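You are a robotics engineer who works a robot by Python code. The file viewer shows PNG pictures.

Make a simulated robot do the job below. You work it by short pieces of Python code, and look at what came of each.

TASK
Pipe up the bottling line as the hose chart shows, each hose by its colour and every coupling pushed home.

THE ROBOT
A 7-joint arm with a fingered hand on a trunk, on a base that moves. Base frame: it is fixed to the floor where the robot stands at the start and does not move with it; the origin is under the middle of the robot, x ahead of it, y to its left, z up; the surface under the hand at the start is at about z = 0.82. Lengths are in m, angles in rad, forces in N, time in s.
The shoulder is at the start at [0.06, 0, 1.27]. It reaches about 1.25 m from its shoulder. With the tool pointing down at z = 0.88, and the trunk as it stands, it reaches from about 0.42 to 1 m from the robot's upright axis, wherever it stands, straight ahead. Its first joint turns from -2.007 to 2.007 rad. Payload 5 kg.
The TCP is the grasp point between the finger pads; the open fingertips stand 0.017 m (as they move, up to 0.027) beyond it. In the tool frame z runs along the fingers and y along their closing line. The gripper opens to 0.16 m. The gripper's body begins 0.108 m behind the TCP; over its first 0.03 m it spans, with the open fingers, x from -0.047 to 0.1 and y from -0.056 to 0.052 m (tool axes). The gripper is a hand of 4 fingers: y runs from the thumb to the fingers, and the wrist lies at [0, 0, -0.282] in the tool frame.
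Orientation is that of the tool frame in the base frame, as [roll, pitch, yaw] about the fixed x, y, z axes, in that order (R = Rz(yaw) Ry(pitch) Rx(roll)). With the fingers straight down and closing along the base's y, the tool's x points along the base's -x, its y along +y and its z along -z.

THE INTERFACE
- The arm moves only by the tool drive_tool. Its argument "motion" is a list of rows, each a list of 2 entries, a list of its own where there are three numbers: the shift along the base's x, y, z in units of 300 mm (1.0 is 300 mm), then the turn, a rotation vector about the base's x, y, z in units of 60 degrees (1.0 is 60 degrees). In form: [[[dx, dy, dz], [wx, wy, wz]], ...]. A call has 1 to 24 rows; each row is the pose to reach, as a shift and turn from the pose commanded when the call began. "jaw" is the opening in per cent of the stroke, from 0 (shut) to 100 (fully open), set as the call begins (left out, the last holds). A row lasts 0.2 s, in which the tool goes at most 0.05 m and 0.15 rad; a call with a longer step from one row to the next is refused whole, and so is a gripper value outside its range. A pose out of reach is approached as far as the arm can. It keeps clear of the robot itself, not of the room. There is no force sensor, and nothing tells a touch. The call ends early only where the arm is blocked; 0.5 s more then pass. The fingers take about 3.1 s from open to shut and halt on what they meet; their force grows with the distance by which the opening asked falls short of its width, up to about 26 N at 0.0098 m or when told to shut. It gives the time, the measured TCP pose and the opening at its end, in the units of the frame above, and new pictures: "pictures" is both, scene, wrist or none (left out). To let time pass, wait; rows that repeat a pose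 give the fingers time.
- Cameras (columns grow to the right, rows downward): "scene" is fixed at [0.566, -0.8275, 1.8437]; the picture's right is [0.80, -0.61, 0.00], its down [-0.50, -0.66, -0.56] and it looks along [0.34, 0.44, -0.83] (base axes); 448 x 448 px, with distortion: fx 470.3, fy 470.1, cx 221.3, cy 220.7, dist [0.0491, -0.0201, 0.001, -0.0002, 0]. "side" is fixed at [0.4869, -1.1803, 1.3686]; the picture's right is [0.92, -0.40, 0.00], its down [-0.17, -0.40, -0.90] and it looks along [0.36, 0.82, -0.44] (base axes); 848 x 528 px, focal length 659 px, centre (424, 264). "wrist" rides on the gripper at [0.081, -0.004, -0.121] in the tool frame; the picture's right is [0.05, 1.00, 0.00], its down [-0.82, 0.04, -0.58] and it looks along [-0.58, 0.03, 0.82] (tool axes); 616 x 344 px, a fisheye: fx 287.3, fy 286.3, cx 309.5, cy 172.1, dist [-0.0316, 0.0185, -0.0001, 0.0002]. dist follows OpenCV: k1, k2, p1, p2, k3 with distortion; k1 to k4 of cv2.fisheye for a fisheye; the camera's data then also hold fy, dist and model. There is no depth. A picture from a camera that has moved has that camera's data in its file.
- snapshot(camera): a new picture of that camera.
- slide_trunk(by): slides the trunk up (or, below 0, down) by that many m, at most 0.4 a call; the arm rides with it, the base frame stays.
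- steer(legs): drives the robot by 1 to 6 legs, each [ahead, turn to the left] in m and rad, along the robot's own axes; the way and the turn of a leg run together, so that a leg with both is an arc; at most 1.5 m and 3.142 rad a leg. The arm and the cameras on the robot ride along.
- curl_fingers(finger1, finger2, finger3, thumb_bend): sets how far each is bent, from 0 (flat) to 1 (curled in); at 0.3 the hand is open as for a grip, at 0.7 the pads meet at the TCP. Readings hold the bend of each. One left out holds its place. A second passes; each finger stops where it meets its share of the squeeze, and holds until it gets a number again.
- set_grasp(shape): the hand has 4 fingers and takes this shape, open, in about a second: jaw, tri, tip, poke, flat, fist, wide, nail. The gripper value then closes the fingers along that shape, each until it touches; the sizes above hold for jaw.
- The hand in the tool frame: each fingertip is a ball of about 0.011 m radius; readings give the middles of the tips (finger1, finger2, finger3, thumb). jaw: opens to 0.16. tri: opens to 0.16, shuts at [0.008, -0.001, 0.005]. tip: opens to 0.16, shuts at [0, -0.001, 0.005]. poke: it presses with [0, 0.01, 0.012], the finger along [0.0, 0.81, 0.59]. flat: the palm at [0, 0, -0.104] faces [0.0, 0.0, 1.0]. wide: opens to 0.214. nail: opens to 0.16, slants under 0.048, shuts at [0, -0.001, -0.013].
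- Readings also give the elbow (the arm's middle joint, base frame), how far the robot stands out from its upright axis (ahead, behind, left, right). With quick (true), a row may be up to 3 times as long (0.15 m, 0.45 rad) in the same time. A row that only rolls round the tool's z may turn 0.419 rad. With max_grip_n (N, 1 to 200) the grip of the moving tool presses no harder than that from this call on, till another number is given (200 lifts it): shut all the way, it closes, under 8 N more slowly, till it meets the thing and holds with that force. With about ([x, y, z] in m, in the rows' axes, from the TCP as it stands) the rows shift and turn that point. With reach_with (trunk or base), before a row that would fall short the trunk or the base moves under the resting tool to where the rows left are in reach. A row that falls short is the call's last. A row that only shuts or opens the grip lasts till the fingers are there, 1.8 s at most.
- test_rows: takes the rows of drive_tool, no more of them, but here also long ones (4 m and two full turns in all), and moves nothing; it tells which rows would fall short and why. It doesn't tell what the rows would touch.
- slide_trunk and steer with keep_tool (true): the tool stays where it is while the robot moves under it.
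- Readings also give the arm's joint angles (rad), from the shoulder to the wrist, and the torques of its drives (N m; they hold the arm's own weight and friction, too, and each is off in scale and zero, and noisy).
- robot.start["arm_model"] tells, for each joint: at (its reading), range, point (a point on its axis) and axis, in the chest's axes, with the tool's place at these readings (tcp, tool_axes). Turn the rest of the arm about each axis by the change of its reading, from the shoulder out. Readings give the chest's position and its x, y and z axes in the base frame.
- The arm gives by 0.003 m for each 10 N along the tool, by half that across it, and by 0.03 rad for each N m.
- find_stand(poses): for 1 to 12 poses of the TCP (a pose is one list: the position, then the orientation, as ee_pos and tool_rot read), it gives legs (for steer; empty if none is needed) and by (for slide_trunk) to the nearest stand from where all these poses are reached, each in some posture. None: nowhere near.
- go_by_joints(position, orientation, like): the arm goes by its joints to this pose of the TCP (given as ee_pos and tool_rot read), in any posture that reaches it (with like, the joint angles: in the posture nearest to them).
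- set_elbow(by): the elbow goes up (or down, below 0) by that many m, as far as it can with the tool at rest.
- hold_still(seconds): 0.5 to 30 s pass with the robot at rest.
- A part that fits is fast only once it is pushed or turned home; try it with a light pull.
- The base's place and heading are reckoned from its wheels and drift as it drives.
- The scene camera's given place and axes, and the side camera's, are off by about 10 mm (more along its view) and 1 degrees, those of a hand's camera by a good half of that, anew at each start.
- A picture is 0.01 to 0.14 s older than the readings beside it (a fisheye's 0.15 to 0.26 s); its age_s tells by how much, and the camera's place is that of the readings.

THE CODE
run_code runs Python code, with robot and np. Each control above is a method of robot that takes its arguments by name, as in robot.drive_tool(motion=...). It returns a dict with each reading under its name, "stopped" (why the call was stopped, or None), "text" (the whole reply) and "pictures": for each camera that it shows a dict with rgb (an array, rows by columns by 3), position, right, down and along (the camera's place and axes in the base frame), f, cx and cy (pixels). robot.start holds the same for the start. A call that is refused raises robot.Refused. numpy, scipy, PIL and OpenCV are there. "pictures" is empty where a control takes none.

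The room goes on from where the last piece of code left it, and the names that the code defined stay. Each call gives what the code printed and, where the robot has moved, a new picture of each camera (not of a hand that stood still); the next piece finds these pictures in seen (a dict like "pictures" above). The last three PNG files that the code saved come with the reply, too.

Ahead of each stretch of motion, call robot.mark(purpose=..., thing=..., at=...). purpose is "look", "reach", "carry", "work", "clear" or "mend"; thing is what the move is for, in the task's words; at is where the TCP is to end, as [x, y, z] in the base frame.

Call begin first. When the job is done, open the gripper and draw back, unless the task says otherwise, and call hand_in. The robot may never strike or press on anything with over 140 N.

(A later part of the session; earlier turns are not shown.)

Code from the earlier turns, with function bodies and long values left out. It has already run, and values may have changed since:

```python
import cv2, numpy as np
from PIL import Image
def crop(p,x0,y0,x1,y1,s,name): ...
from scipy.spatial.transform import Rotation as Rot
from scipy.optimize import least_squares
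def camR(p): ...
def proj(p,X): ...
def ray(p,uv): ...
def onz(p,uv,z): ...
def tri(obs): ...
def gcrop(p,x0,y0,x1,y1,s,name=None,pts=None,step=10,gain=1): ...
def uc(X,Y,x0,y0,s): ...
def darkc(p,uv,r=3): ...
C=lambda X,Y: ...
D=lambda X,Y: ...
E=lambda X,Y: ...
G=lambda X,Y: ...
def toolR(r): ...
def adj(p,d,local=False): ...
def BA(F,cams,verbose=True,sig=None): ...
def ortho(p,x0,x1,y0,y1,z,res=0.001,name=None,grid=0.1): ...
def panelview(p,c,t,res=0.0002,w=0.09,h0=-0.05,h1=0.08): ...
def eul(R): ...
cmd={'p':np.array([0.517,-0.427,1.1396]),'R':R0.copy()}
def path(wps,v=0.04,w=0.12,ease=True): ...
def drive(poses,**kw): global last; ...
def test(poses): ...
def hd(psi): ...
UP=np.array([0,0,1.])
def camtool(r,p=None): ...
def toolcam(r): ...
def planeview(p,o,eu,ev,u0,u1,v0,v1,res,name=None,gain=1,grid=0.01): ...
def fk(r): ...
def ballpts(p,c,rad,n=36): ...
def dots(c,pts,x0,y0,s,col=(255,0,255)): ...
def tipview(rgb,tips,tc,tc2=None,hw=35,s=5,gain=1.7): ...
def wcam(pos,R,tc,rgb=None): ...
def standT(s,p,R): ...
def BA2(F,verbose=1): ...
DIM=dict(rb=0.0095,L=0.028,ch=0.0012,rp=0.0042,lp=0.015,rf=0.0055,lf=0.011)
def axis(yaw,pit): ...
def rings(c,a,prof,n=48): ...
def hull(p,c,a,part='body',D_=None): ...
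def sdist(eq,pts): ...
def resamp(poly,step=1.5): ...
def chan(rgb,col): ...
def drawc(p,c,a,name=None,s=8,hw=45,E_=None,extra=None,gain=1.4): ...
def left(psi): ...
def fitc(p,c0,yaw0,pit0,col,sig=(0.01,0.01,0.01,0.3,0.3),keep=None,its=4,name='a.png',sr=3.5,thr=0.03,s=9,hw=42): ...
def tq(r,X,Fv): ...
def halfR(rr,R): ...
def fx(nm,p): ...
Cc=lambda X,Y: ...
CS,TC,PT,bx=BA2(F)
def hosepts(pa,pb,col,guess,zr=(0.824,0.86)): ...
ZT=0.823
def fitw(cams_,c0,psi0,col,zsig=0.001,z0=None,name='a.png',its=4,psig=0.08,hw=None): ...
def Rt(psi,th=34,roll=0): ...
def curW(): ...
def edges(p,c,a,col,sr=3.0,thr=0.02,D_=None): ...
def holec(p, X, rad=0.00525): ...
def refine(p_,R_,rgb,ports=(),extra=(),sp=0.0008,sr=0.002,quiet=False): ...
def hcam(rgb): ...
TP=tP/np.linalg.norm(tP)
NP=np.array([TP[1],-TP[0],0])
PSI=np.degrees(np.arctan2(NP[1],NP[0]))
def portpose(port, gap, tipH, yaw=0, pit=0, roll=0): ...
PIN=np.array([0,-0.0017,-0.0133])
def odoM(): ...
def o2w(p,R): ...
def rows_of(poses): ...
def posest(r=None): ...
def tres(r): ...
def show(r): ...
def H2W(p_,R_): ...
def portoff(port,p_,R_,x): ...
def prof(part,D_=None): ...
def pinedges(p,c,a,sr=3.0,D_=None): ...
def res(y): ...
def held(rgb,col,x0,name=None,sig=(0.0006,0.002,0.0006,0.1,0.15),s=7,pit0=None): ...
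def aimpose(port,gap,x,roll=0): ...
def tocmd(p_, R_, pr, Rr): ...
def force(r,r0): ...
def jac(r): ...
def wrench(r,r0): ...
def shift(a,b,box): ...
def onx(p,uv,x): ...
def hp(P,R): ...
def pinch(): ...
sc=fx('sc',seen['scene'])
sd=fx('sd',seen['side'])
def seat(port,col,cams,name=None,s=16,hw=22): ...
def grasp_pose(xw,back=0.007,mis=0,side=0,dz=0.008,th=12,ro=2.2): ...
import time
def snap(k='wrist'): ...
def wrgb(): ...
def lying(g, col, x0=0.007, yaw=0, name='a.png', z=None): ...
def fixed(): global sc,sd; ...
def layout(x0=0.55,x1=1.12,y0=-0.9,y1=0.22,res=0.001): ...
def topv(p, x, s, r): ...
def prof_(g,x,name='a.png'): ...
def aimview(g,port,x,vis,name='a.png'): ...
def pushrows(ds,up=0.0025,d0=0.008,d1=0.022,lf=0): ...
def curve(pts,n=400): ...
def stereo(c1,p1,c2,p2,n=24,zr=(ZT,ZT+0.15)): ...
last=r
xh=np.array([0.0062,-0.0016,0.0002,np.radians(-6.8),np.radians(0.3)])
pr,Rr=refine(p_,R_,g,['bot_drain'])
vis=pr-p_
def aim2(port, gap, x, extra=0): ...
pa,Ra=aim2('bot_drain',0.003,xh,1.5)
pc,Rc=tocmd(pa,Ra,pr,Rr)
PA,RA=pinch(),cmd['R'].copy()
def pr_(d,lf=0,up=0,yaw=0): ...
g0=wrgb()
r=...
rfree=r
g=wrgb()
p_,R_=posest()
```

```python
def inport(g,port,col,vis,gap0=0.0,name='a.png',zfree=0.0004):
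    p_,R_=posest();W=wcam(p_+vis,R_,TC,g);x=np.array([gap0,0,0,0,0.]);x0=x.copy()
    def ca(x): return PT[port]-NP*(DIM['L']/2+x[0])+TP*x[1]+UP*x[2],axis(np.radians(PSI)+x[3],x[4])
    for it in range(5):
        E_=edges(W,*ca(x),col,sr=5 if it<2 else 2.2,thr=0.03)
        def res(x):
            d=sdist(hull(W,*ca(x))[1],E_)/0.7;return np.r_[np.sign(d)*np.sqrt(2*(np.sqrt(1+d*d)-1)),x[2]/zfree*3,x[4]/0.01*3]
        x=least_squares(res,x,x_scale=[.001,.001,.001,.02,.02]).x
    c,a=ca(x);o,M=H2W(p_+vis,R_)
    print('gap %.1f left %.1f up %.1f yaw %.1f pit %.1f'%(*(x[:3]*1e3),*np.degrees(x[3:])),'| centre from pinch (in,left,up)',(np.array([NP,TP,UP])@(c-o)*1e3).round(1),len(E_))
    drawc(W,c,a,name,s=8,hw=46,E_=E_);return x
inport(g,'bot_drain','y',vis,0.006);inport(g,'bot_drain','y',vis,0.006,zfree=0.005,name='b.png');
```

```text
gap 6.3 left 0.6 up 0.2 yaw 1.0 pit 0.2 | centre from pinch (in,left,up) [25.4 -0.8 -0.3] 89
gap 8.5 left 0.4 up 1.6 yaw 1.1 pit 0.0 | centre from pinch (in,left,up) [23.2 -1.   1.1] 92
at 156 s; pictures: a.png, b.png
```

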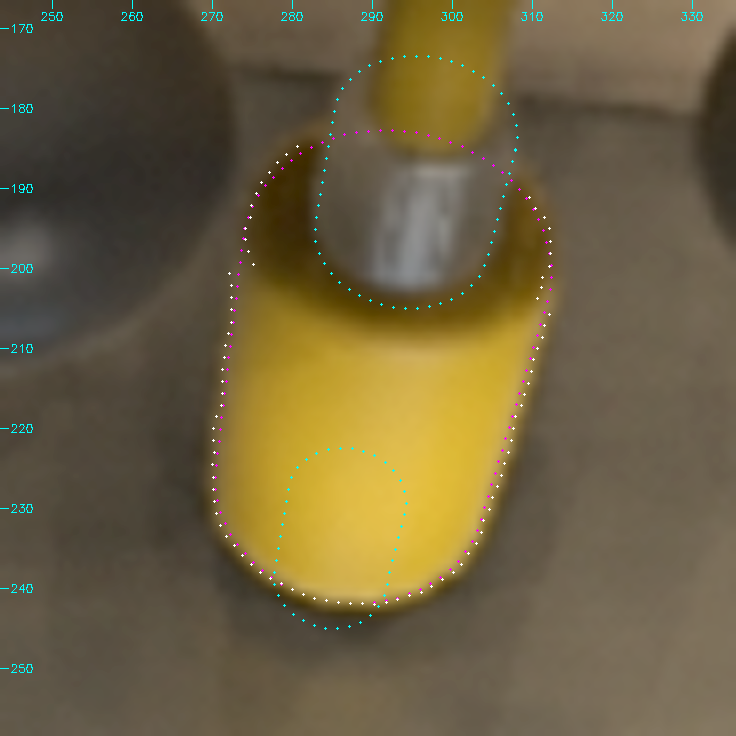

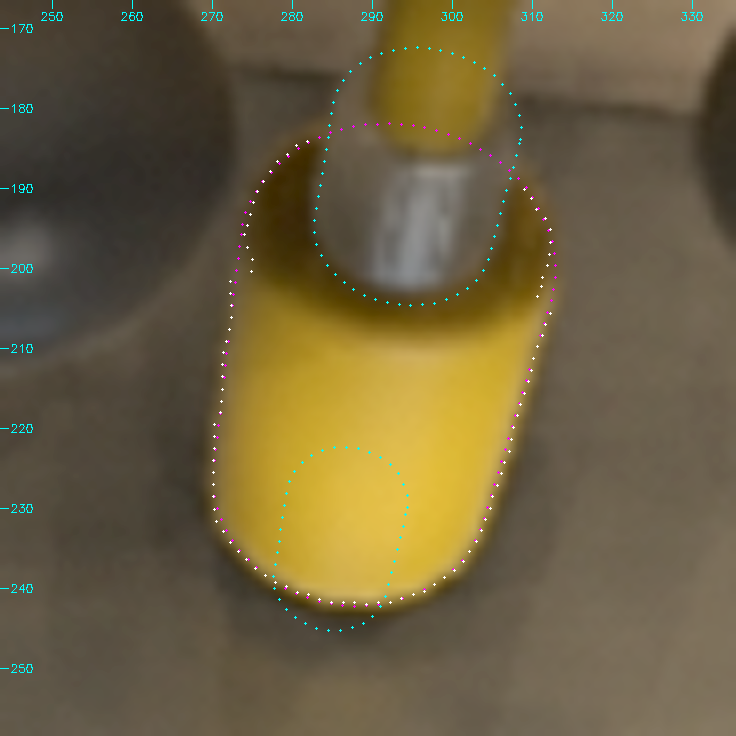

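```python
robot.mark(purpose='work',thing='push yellow coupling home in BOTTLER DRAIN',at=pr_(0.002,0.001,0.001,0)[0].tolist())
r=drive([pr_(-0.008,0.001,0.0005,0)],jaw=0,pictures='none');rfree=r
time.sleep(0.2);g0=wrgb()
r=drive([pr_(d,0.0008,0.0005,0) for d in(-0.005,-0.002,0.001,0.004,0.006)],pictures='none');wrench(r,rfree)
time.sleep(0.3);g=wrgb();fixed()
Image.fromarray(np.hstack([gcrop({'rgb':g0},220,110,380,270,5,gain=1.4),gcrop({'rgb':g},220,110,380,270,5,gain=1.4)])).save('c.png');seat('bot_drain','y',[sd],'b.png',s=7,hw=40);inport(g,'bot_drain','y',vis,0.002);
```

```text
t 158.0 stop None ee [ 0.9272 -0.8134  0.8529] err mm [-1.1  0.2 -0.9] rot mrad [5. 1. 5.] grip 0.0029 bend [0.12, 0.75, 0.13, 0.87]
  q [0.229, 1.218, 0.59, 1.314, -0.616, 0.663, -1.983] tq [-0.78, -39.06, 11.08, -14.86, 0.08, -0.96, -0.08] chestz 1.2758
t 159.4 stop None ee [ 0.9348 -0.8161  0.8547] err mm [-7.4 -0.9  0.9] rot mrad [ 4. -2.  1.] grip 0.0029 bend [0.26, 0.75, 0.25, 0.87]
  q [0.218, 1.23, 0.593, 1.283, -0.613, 0.679, -1.986] tq [-5.87, -41.76, 15.68, -24.07, 0.28, -7.59, -0.1] chestz 1.2728
F(in,left,up) [-22.7   8.4   7.6] M about pinch [-0.74  0.87 -0.03] d [-5.1 -2.3  4.6 -9.1  0.2 -6.6 -0. ]
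gap -4.4 left -0.5 up 0.1 yaw -0.9 pit -0.0 | centre from pinch (in,left,up) [29.4  0.9 -1.7] 67
at 159 s; pictures: scene, wrist, side, c.png, b.png, a.png
```

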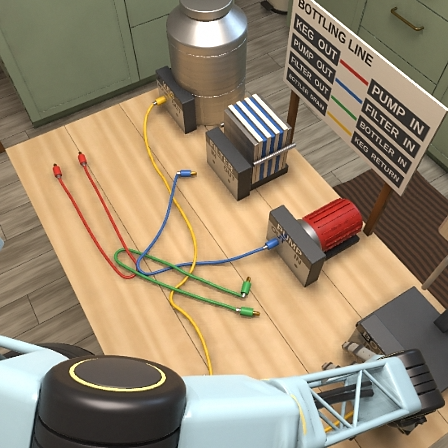

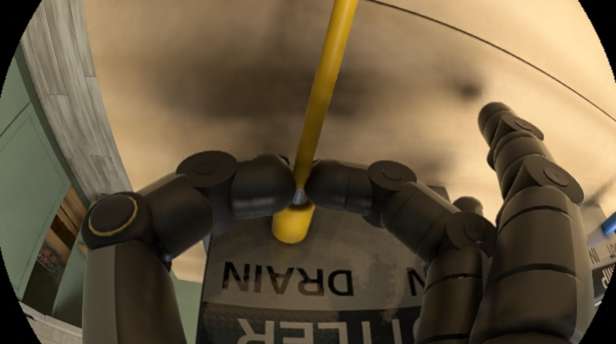

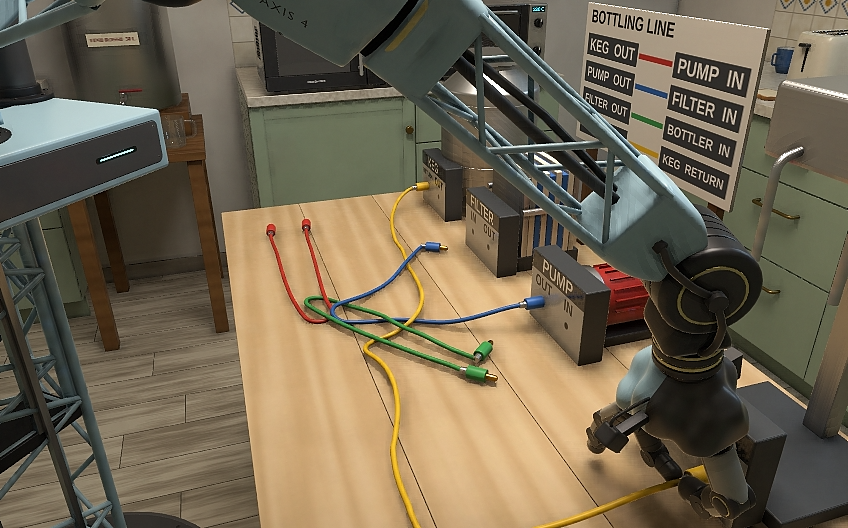

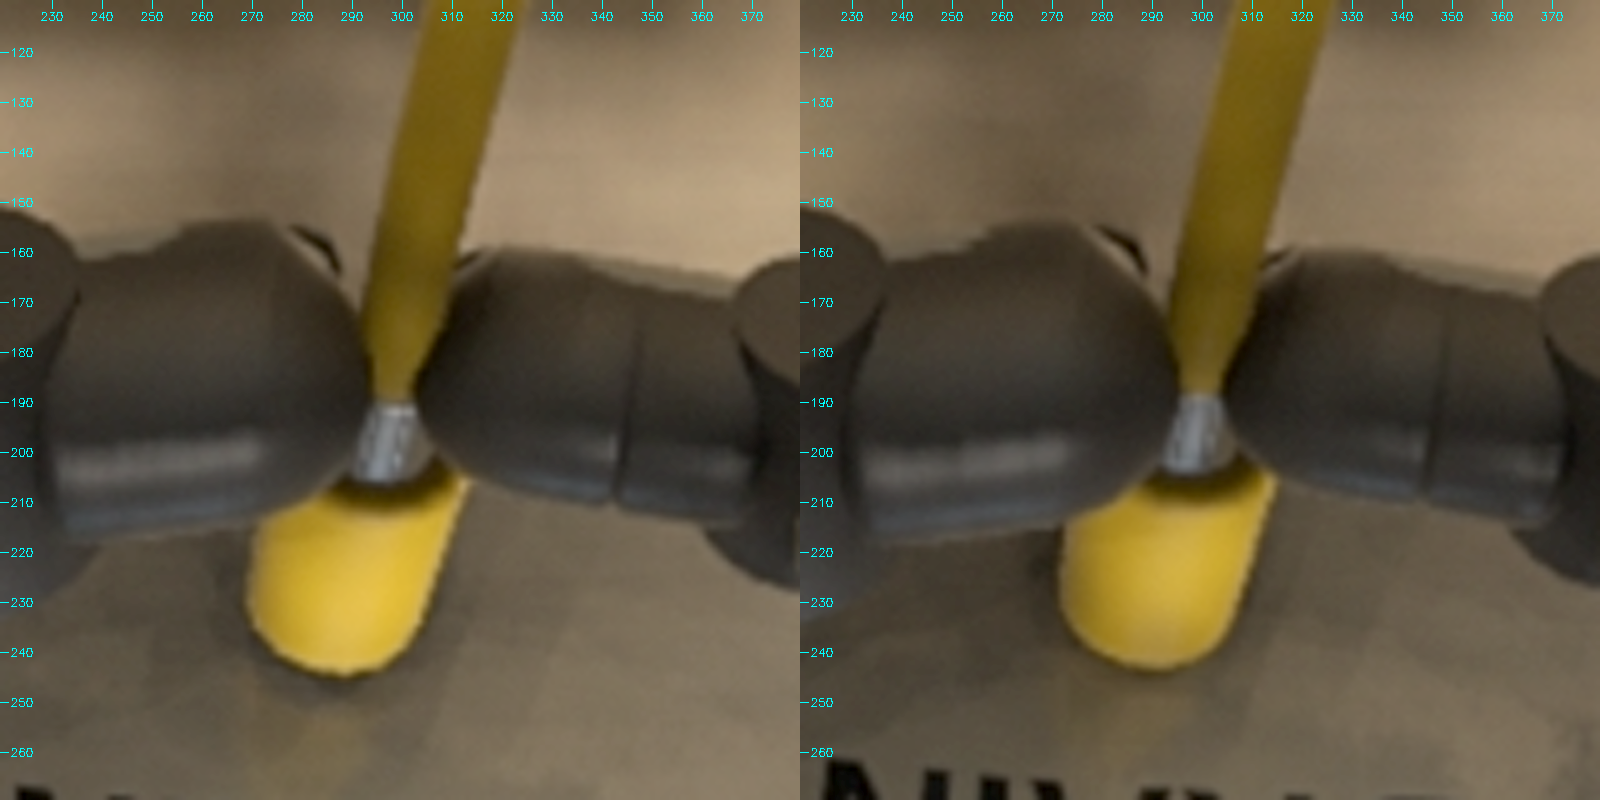

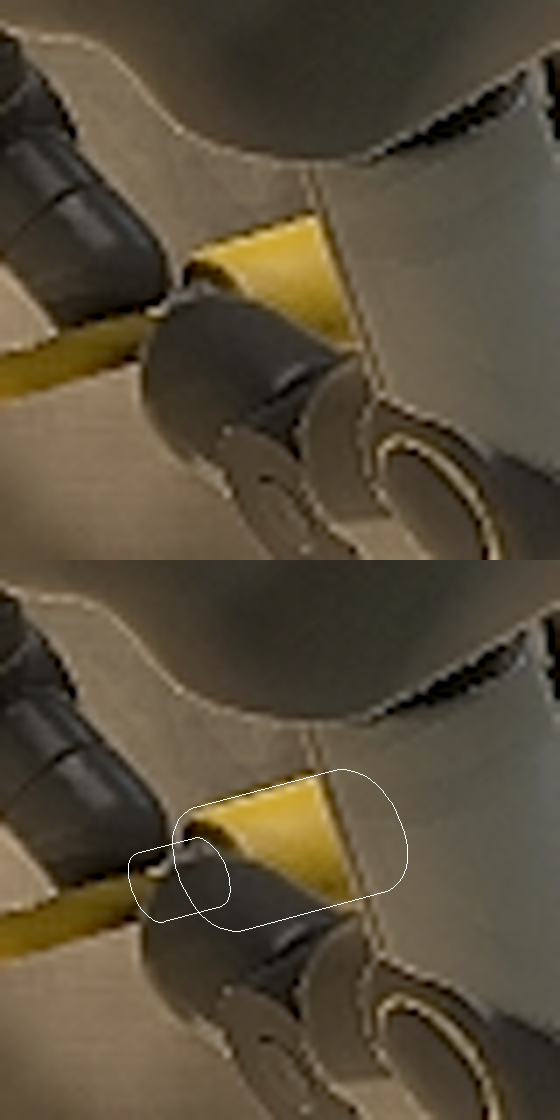

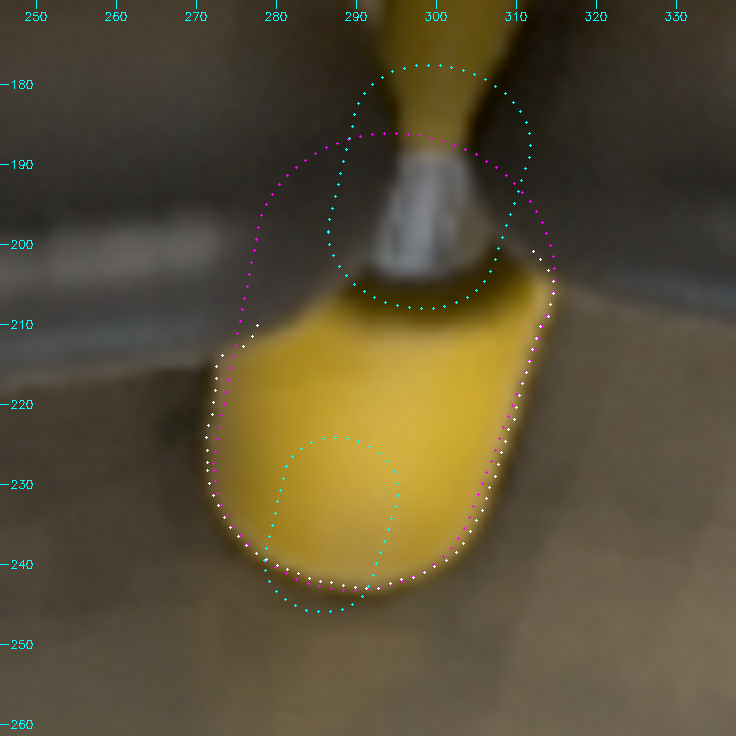

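```python
r=drive([pr_(d,0.0008,0.0005,0) for d in(-0.001,-0.0058)],pictures='none');wrench(r,rfree)
time.sleep(0.3);g0=g;g=wrgb();print(shift({'rgb':g0},{'rgb':g},(215,255,365,310)),shift({'rgb':g0},{'rgb':g},(268,212,312,248)))
layout();seat('bot_drain','y',[sd],'a.png',s=7,hw=40);
a=ortho(sc,0.78,0.96,-0.60,-0.40,ZT+0.009,0.0003,grid=0.02);b=ortho(sd,0.78,0.96,-0.60,-0.40,ZT+0.009,0.0003,grid=0.02)
Image.fromarray(np.hstack([a,b])).save('c.png')
```

```text
t 160.1 stop None ee [ 0.9327 -0.8131  0.8531] err mm [ 2.3  0.9 -0.7] rot mrad [ 2. -2.  4.] grip 0.0025 bend [0.26, 0.75, 0.26, 0.87]
  q [0.223, 1.222, 0.592, 1.3, -0.614, 0.667, -1.983] tq [-0.61, -36.27, 8.0, -10.69, 0.03, 1.74, 0.01] chestz 1.2754
F(in,left,up) [ 6.7 -3.6  0.3] M about pinch [ 0.51 -0.89  0.14] d [ 0.2  3.  -3.1  4.3 -0.1  2.7  0.1]
[-2.56  0.46] [-1.71  0.7 ]
at 160 s; pictures: scene, wrist, side, b.png, a.png, c.png
```

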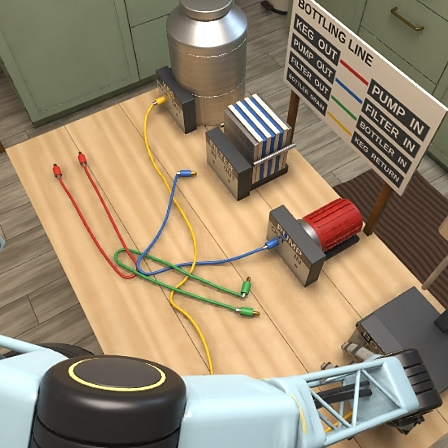

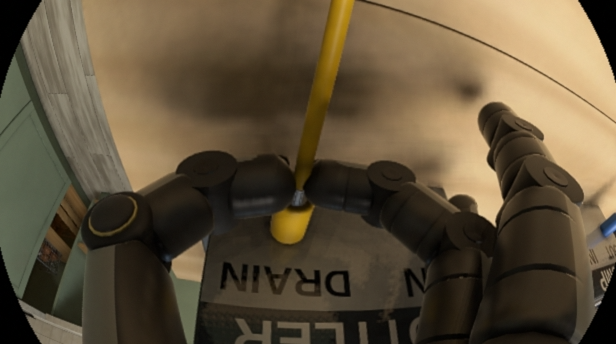

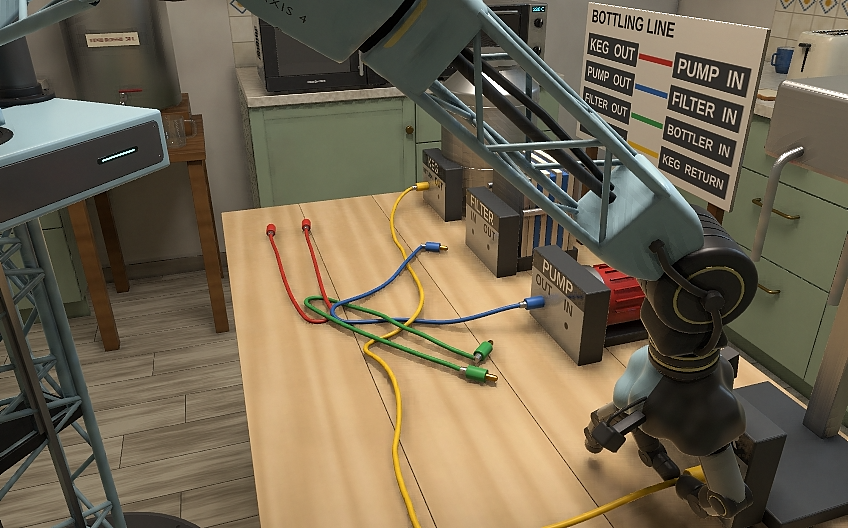

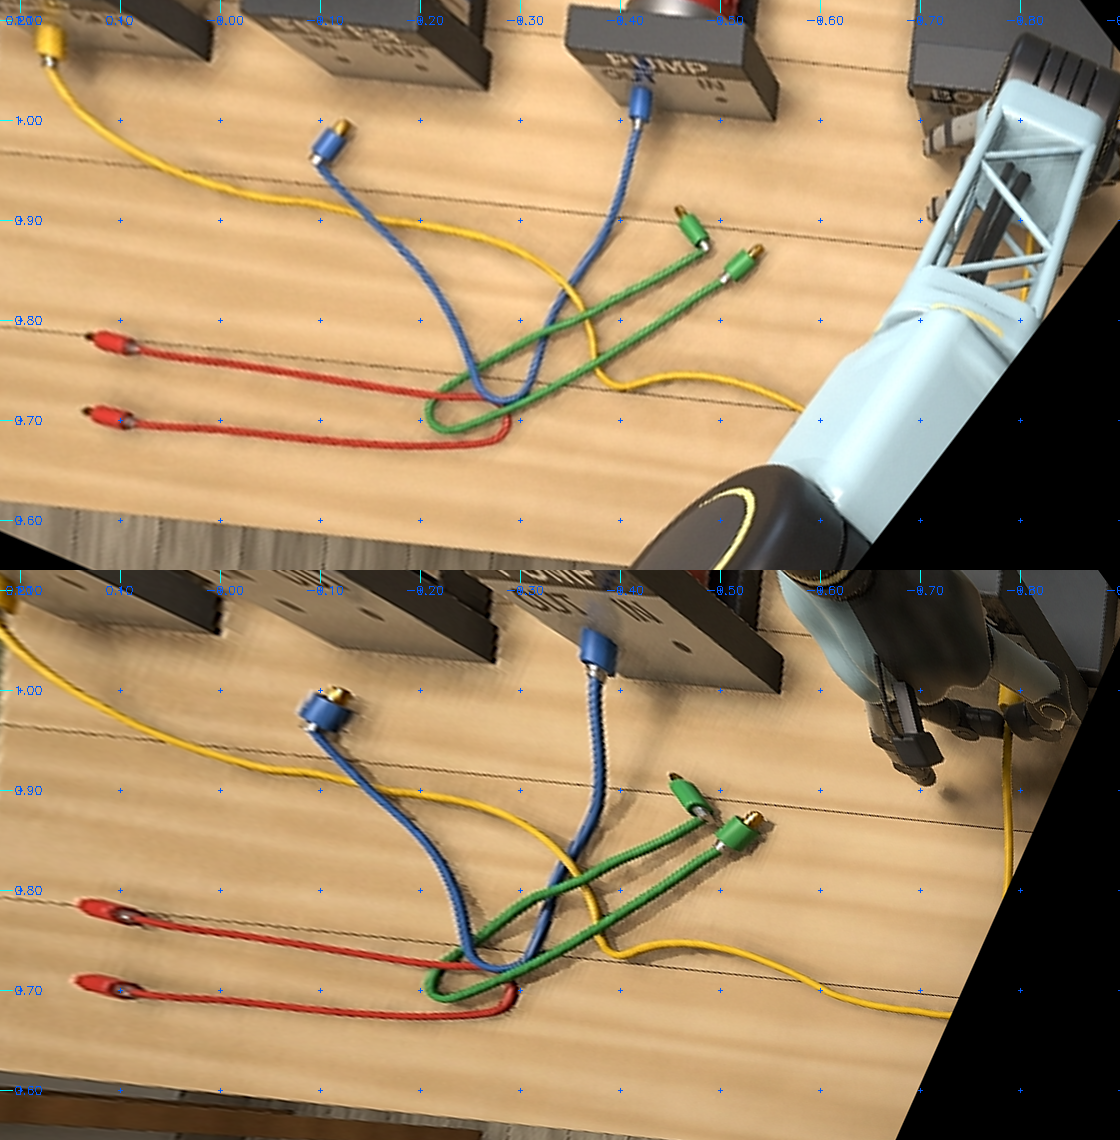

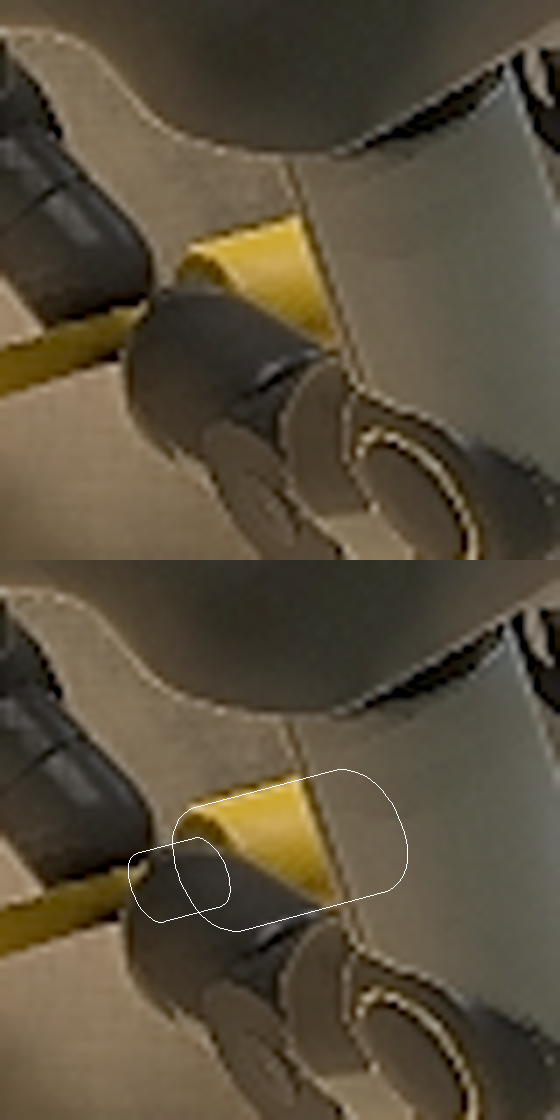

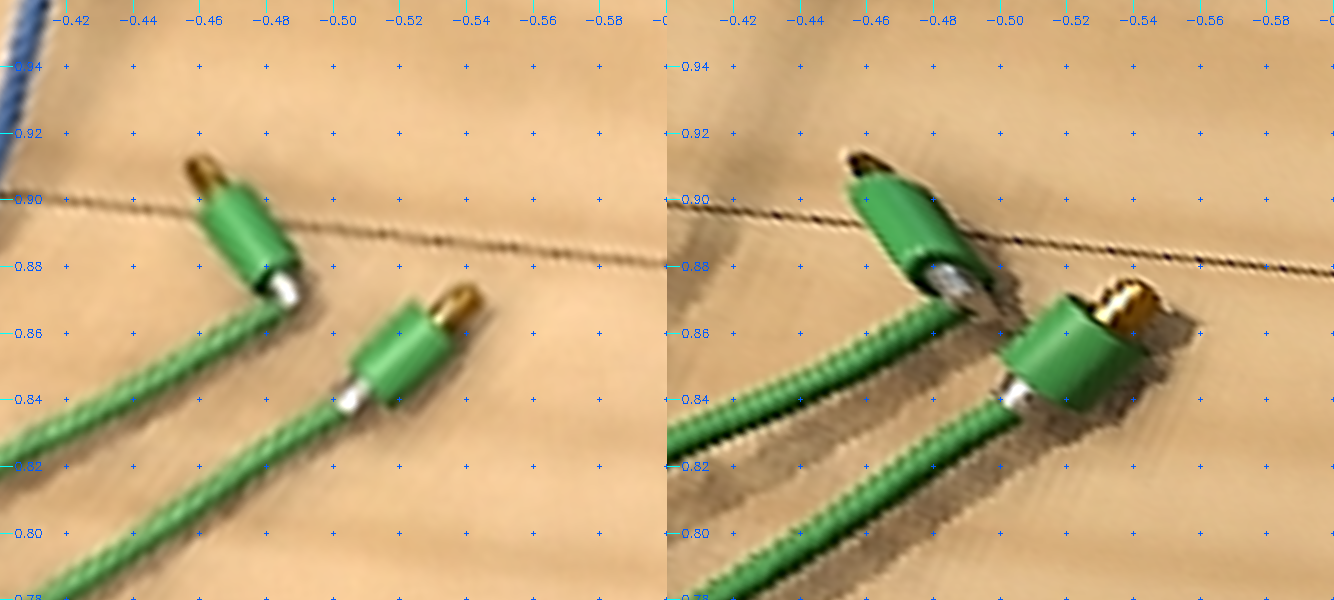

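```python
xw=np.array([0.891,-0.471,ZT+0.009,np.radians(33),0])
Pg,Rg=grasp_pose(xw,0.007,2,0,ro=3.2)
P0=pinch()+NP*0.0028;R_0=cmd['R'].copy()
wps=[hp(P0-NP*0.015+UP*0.03,R_0),hp([0.885,-0.65,0.905],Rt(18,12,2.6)),hp(Pg+UP*0.042,Rg)]
robot.mark(purpose='clear',thing='yellow coupling in BOTTLER DRAIN',at=wps[0][0].tolist())
drive([hp(P0,R_0)],pictures='none');drive([hp(P0,R_0)],jaw=17,pictures='none')
robot.mark(purpose='reach',thing='green coupling for FILTER OUT',at=hp(Pg,Rg)[0].tolist())
r=drive(path(wps,v=0.033,w=0.12),pictures='none')
time.sleep(0.4);g=wrgb();p_,R_=posest();W=wcam(p_,R_,TC,g);fixed()
seat('bot_drain','y',[sd,sc],'b.png',s=10,hw=26)
xw=fitw([W],xw,33,'g',zsig=0.0001,psig=0.003)
ortho(W,0.74,0.96,-0.56,-0.32,ZT+0.009,0.00025,'c.png',grid=0.02);
```

```text
t 160.6 stop None ee [ 0.9336 -0.8137  0.8545] err mm [0.4 0.6 0.7] rot mrad [4. 0. 4.] grip 0.0025 bend [0.26, 0.75, 0.26, 0.87]
  q [0.22, 1.227, 0.592, 1.293, -0.614, 0.674, -1.986] tq [-0.39, -37.64, 9.17, -15.18, -0.07, -0.81, -0.02] chestz 1.2754
t 161.7 stop None ee [ 0.9335 -0.8152  0.8525] err mm [ 0.3 -0.9 -1.3] rot mrad [4. 0. 2.] grip 0.0276 bend [0.02, 0.68, 0.03, 0.53]
  q [0.22, 1.227, 0.592, 1.292, -0.614, 0.674, -1.986] tq [-0.58, -38.71, 9.49, -14.81, -0.03, -0.43, -0.06] chestz 1.2754
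t 164.8 stop None ee [ 0.887  -0.4707  0.8591] err mm [ 1.   0.5 -1. ] rot mrad [-3.  2.  2.] grip 0.0281 bend [0.02, 0.68, 0.03, 0.53]
  q [-0.009, 1.012, 0.588, 1.892, -0.819, 0.389, -1.902] tq [-0.93, -31.49, 9.17, -9.83, 0.03, -0.43, -0.07] chestz 1.2753
centre [ 0.889  -0.4739  0.8321] yaw,pitch [35.8  0. ] [91]
at 165 s; pictures: scene, wrist, side, b.png, a.png, c.png
```

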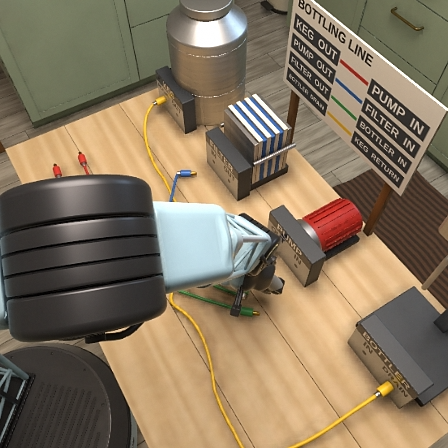

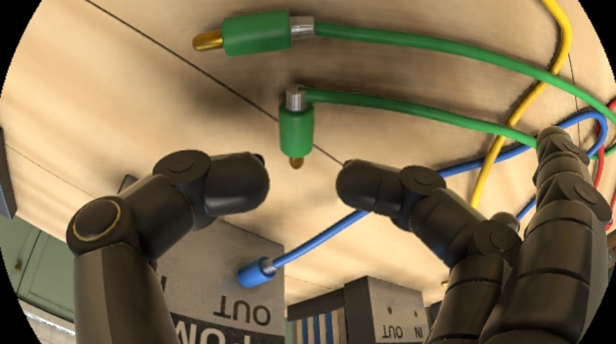

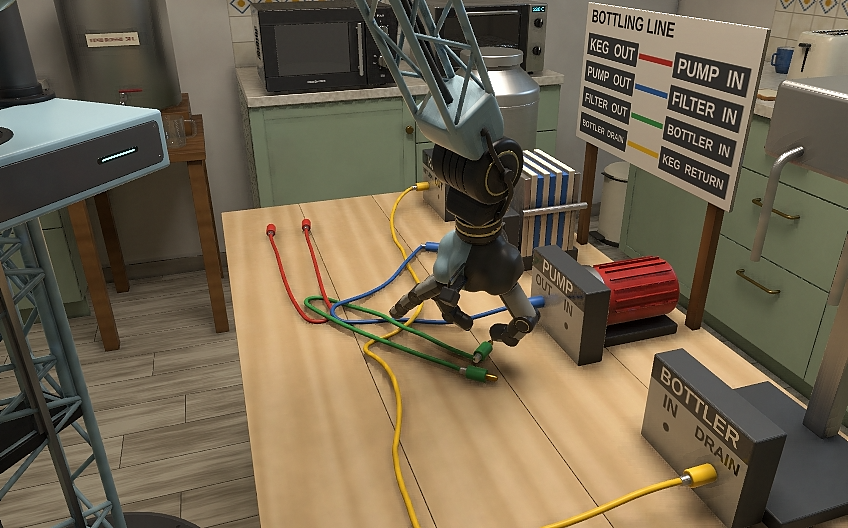

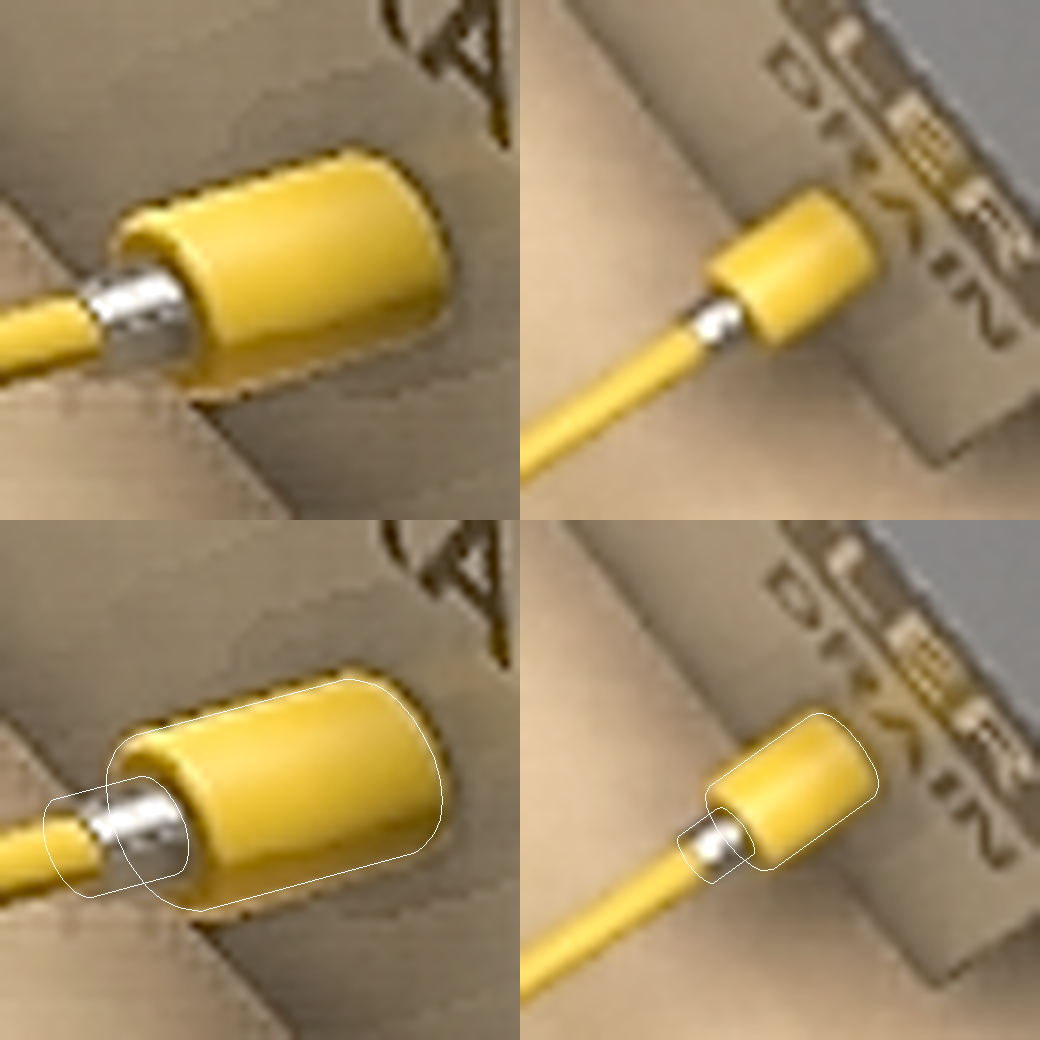

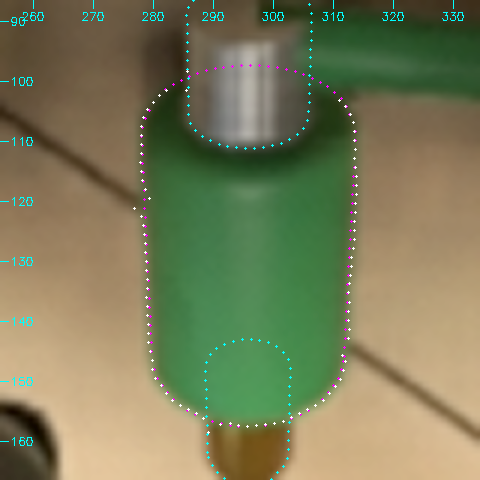

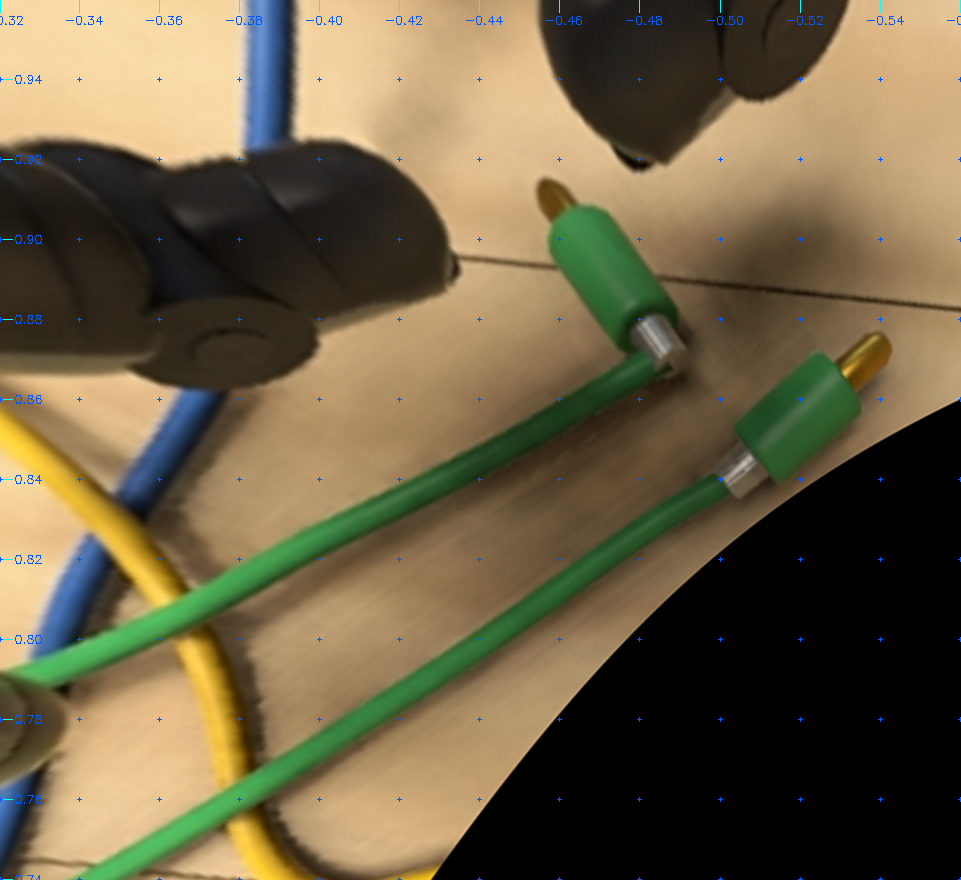

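```python
Pg,Rg=grasp_pose(xw,0.007,1.2,0.0,ro=3.0)
rfree=last
ps=path([hp(Pg+UP*0.014,Rg)],v=0.012,w=0.1,ease=False)+[hp(Pg+UP*0.007,Rg),hp(Pg+UP*0.003,Rg),hp(Pg,Rg)]
r=drive(ps,pictures='none');wrench(r,rfree)
time.sleep(0.3);g=wrgb();x0=lying(g,'g',0.007,-1)
```

```text
t 166.3 stop None ee [ 0.8839 -0.4759  0.8196] err mm [-0.2 -1.5  1.5] rot mrad [-1.  2. -6.] grip 0.0282 bend [0.02, 0.68, 0.03, 0.53]
  q [-0.028, 1.077, 0.55, 1.861, -0.857, 0.356, -1.918] tq [-1.02, -30.25, 7.47, -5.96, -0.03, 0.16, -0.08] chestz 1.2754
F(in,left,up) [ 6.7 -1.6  1.3] M about pinch [0.79 1.35 0.33] d [-0.1  1.8 -1.6  3.2 -0.   0.6 -0. ]
centre in hand mm [ 5.7  0.5 -0.5] yaw -1.0 102
at 166 s; pictures: scene, wrist, side, a.png
```

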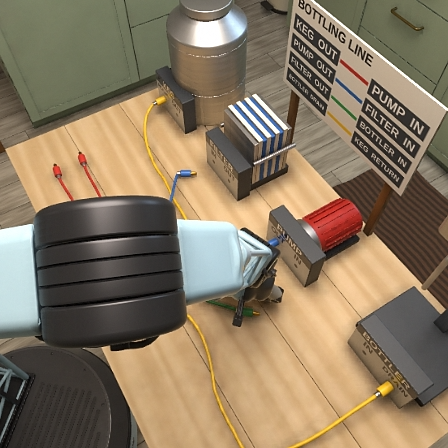

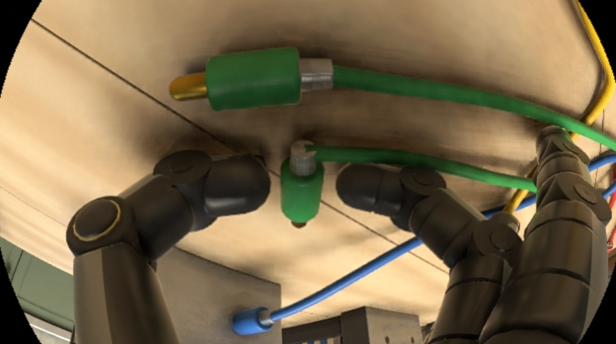

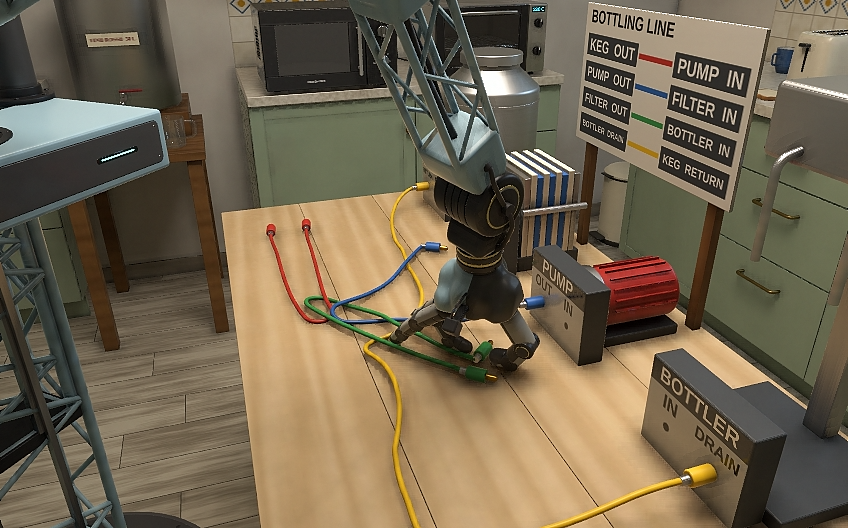

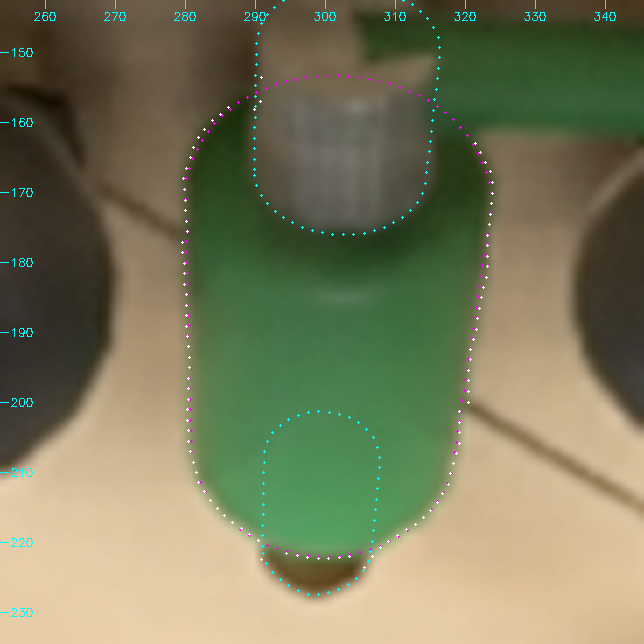

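```python
Pg=pinch()-hd(36)*0.002
r=drive([hp(Pg,Rg)]*5,jaw=0,pictures='none')
robot.mark(purpose='carry',thing='green coupling to FILTER OUT',at=(PT['fil_out']-NP*0.055).tolist())
r=drive([hp(Pg+UP*z+hd(36)*b,Rg) for z,b in((0.003,0),(0.006,0),(0.011,0),(0.018,0.001),(0.027,0.002),(0.038,0.004),(0.047,0.006))],pictures='none')
r=robot.curl_fingers(finger1=0,finger3=0);last=r;show(r);print(r['fingertips'])
time.sleep(0.3);g=wrgb();xh,tip,im=held(g,'g',[0.0062,-0.001,0,-0.02,0],name='a.png')
```

```text
t 167.8 stop None ee [ 0.882  -0.4747  0.8194] err mm [-0.5  0.9  1.3] rot mrad [ 3.  6. -3.] grip 0.0123 bend [0.09, 0.73, 0.13, 0.57]
  q [-0.021, 1.077, 0.555, 1.862, -0.855, 0.361, -1.923] tq [-0.21, -31.01, 8.48, -9.22, -0.06, -0.65, -0.09] chestz 1.2753
t 169.8 stop None ee [ 0.8862 -0.4713  0.8651] err mm [-1.2  0.8  0. ] rot mrad [-0.  4. -4.] grip 0.0109 bend [0.26, 0.73, 0.27, 0.57]
  q [0.01, 1.014, 0.614, 1.888, -0.82, 0.415, -1.936] tq [-0.07, -31.61, 9.84, -10.45, -0.03, -0.27, -0.12] chestz 1.2752
t 170.8 stop None ee [ 0.8862 -0.4713  0.865 ] err mm [-1.2  0.8 -0.1] rot mrad [ 3.  3. -4.] grip 0.1305 bend [0.02, 0.73, 0.05, 0.57]
  q [0.012, 1.014, 0.614, 1.888, -0.82, 0.417, -1.937] tq [-1.37, -31.69, 8.87, -10.61, -0.16, -0.49, -0.02] chestz 1.2753
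[[0.0301, 0.1222, -0.0135], [0.0005, 0.0145, -0.0118], [-0.0297, 0.1208, -0.0115], [0.001, -0.0199, -0.0142]]
held centre [ 3.6 -0.7 -0.2] yaw,pitch [-1.3 -0.6] tip [32.5 -1.3 -0.5] n 46 19
at 171 s; pictures: scene, wrist, side, a.png
```

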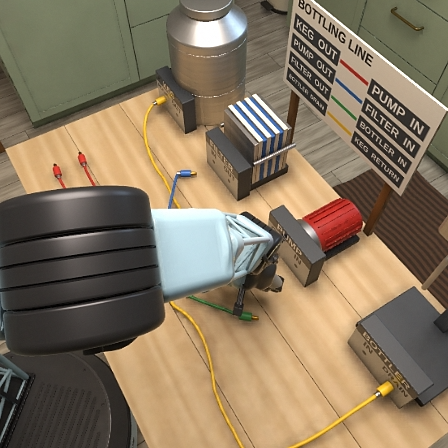

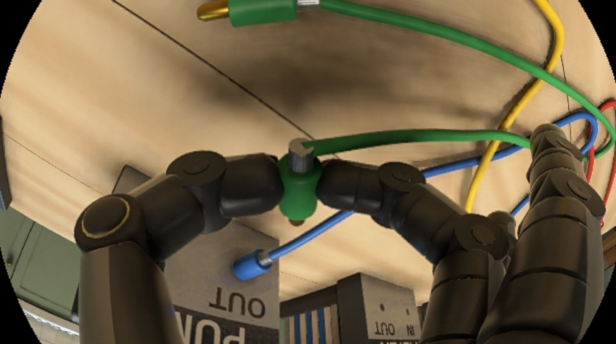

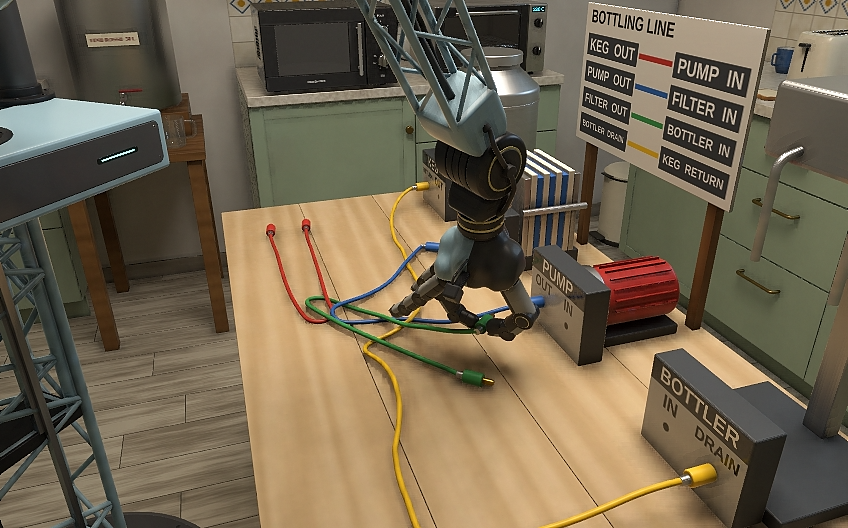

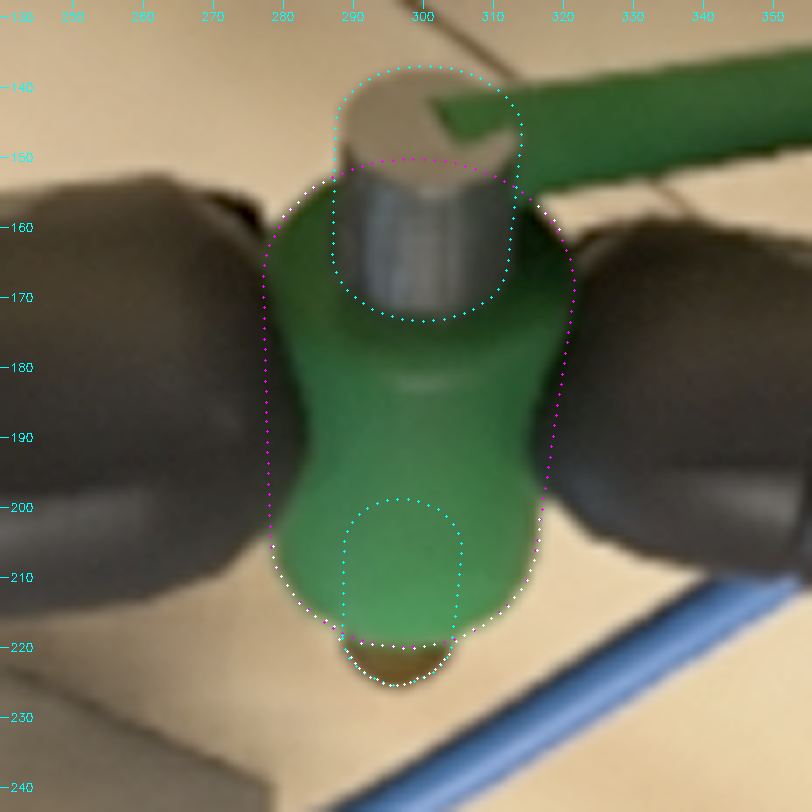

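```python
pa,Ra=aim2('fil_out',0.018,xh,7);print(pa+Ra@PIN)
wps=[hp([0.90,-0.45,0.912],Rt(26,12,2.6)),hp([0.935,-0.375,0.922],Rt(12,12,2.2)),hp([0.962,-0.29,0.905],Rt(4,12,2.2)),(pa,Ra)]
r=drive(path(wps,v=0.02,w=0.1),pictures='none')
time.sleep(0.4);g=wrgb();xh,tip,im=held(g,'g',xh,name='a.png')
p_,R_=posest();pr,Rr=refine(p_,R_,g,['fil_out']);portoff('fil_out',pr,Rr,xh);vis=pr-p_
```

```text
[ 0.98385996 -0.22210074  0.86626869]
t 174.5 stop None ee [ 0.9865 -0.2207  0.8537] err mm [-0.1 -0.9  0.3] rot mrad [-0.  3.  0.] grip 0.1289 bend [0.04, 0.73, 0.04, 0.57]
  q [-0.771, 0.958, 0.208, 1.777, -0.604, 0.239, -0.993] tq [-0.65, -34.22, 3.99, -13.55, -0.02, -0.48, -0.16] chestz 1.2735
held centre [ 3.3 -0.8  0. ] yaw,pitch [-1.4 -0.4] tip [32.2 -1.5 -0.1] n 50 19
fil_out seen off mm (left,up) -1.4 0.3 dia 10.0
pose corr [-0.1  1.3 -0.1 -0.1  0.   0.4] res [ 0.3 -0. ]
tip - port: in -18.5 left 0.2 up 0.5 mm; axis yaw 7.0 pitch 0.1
at 174 s; pictures: scene, wrist, side, a.png
```

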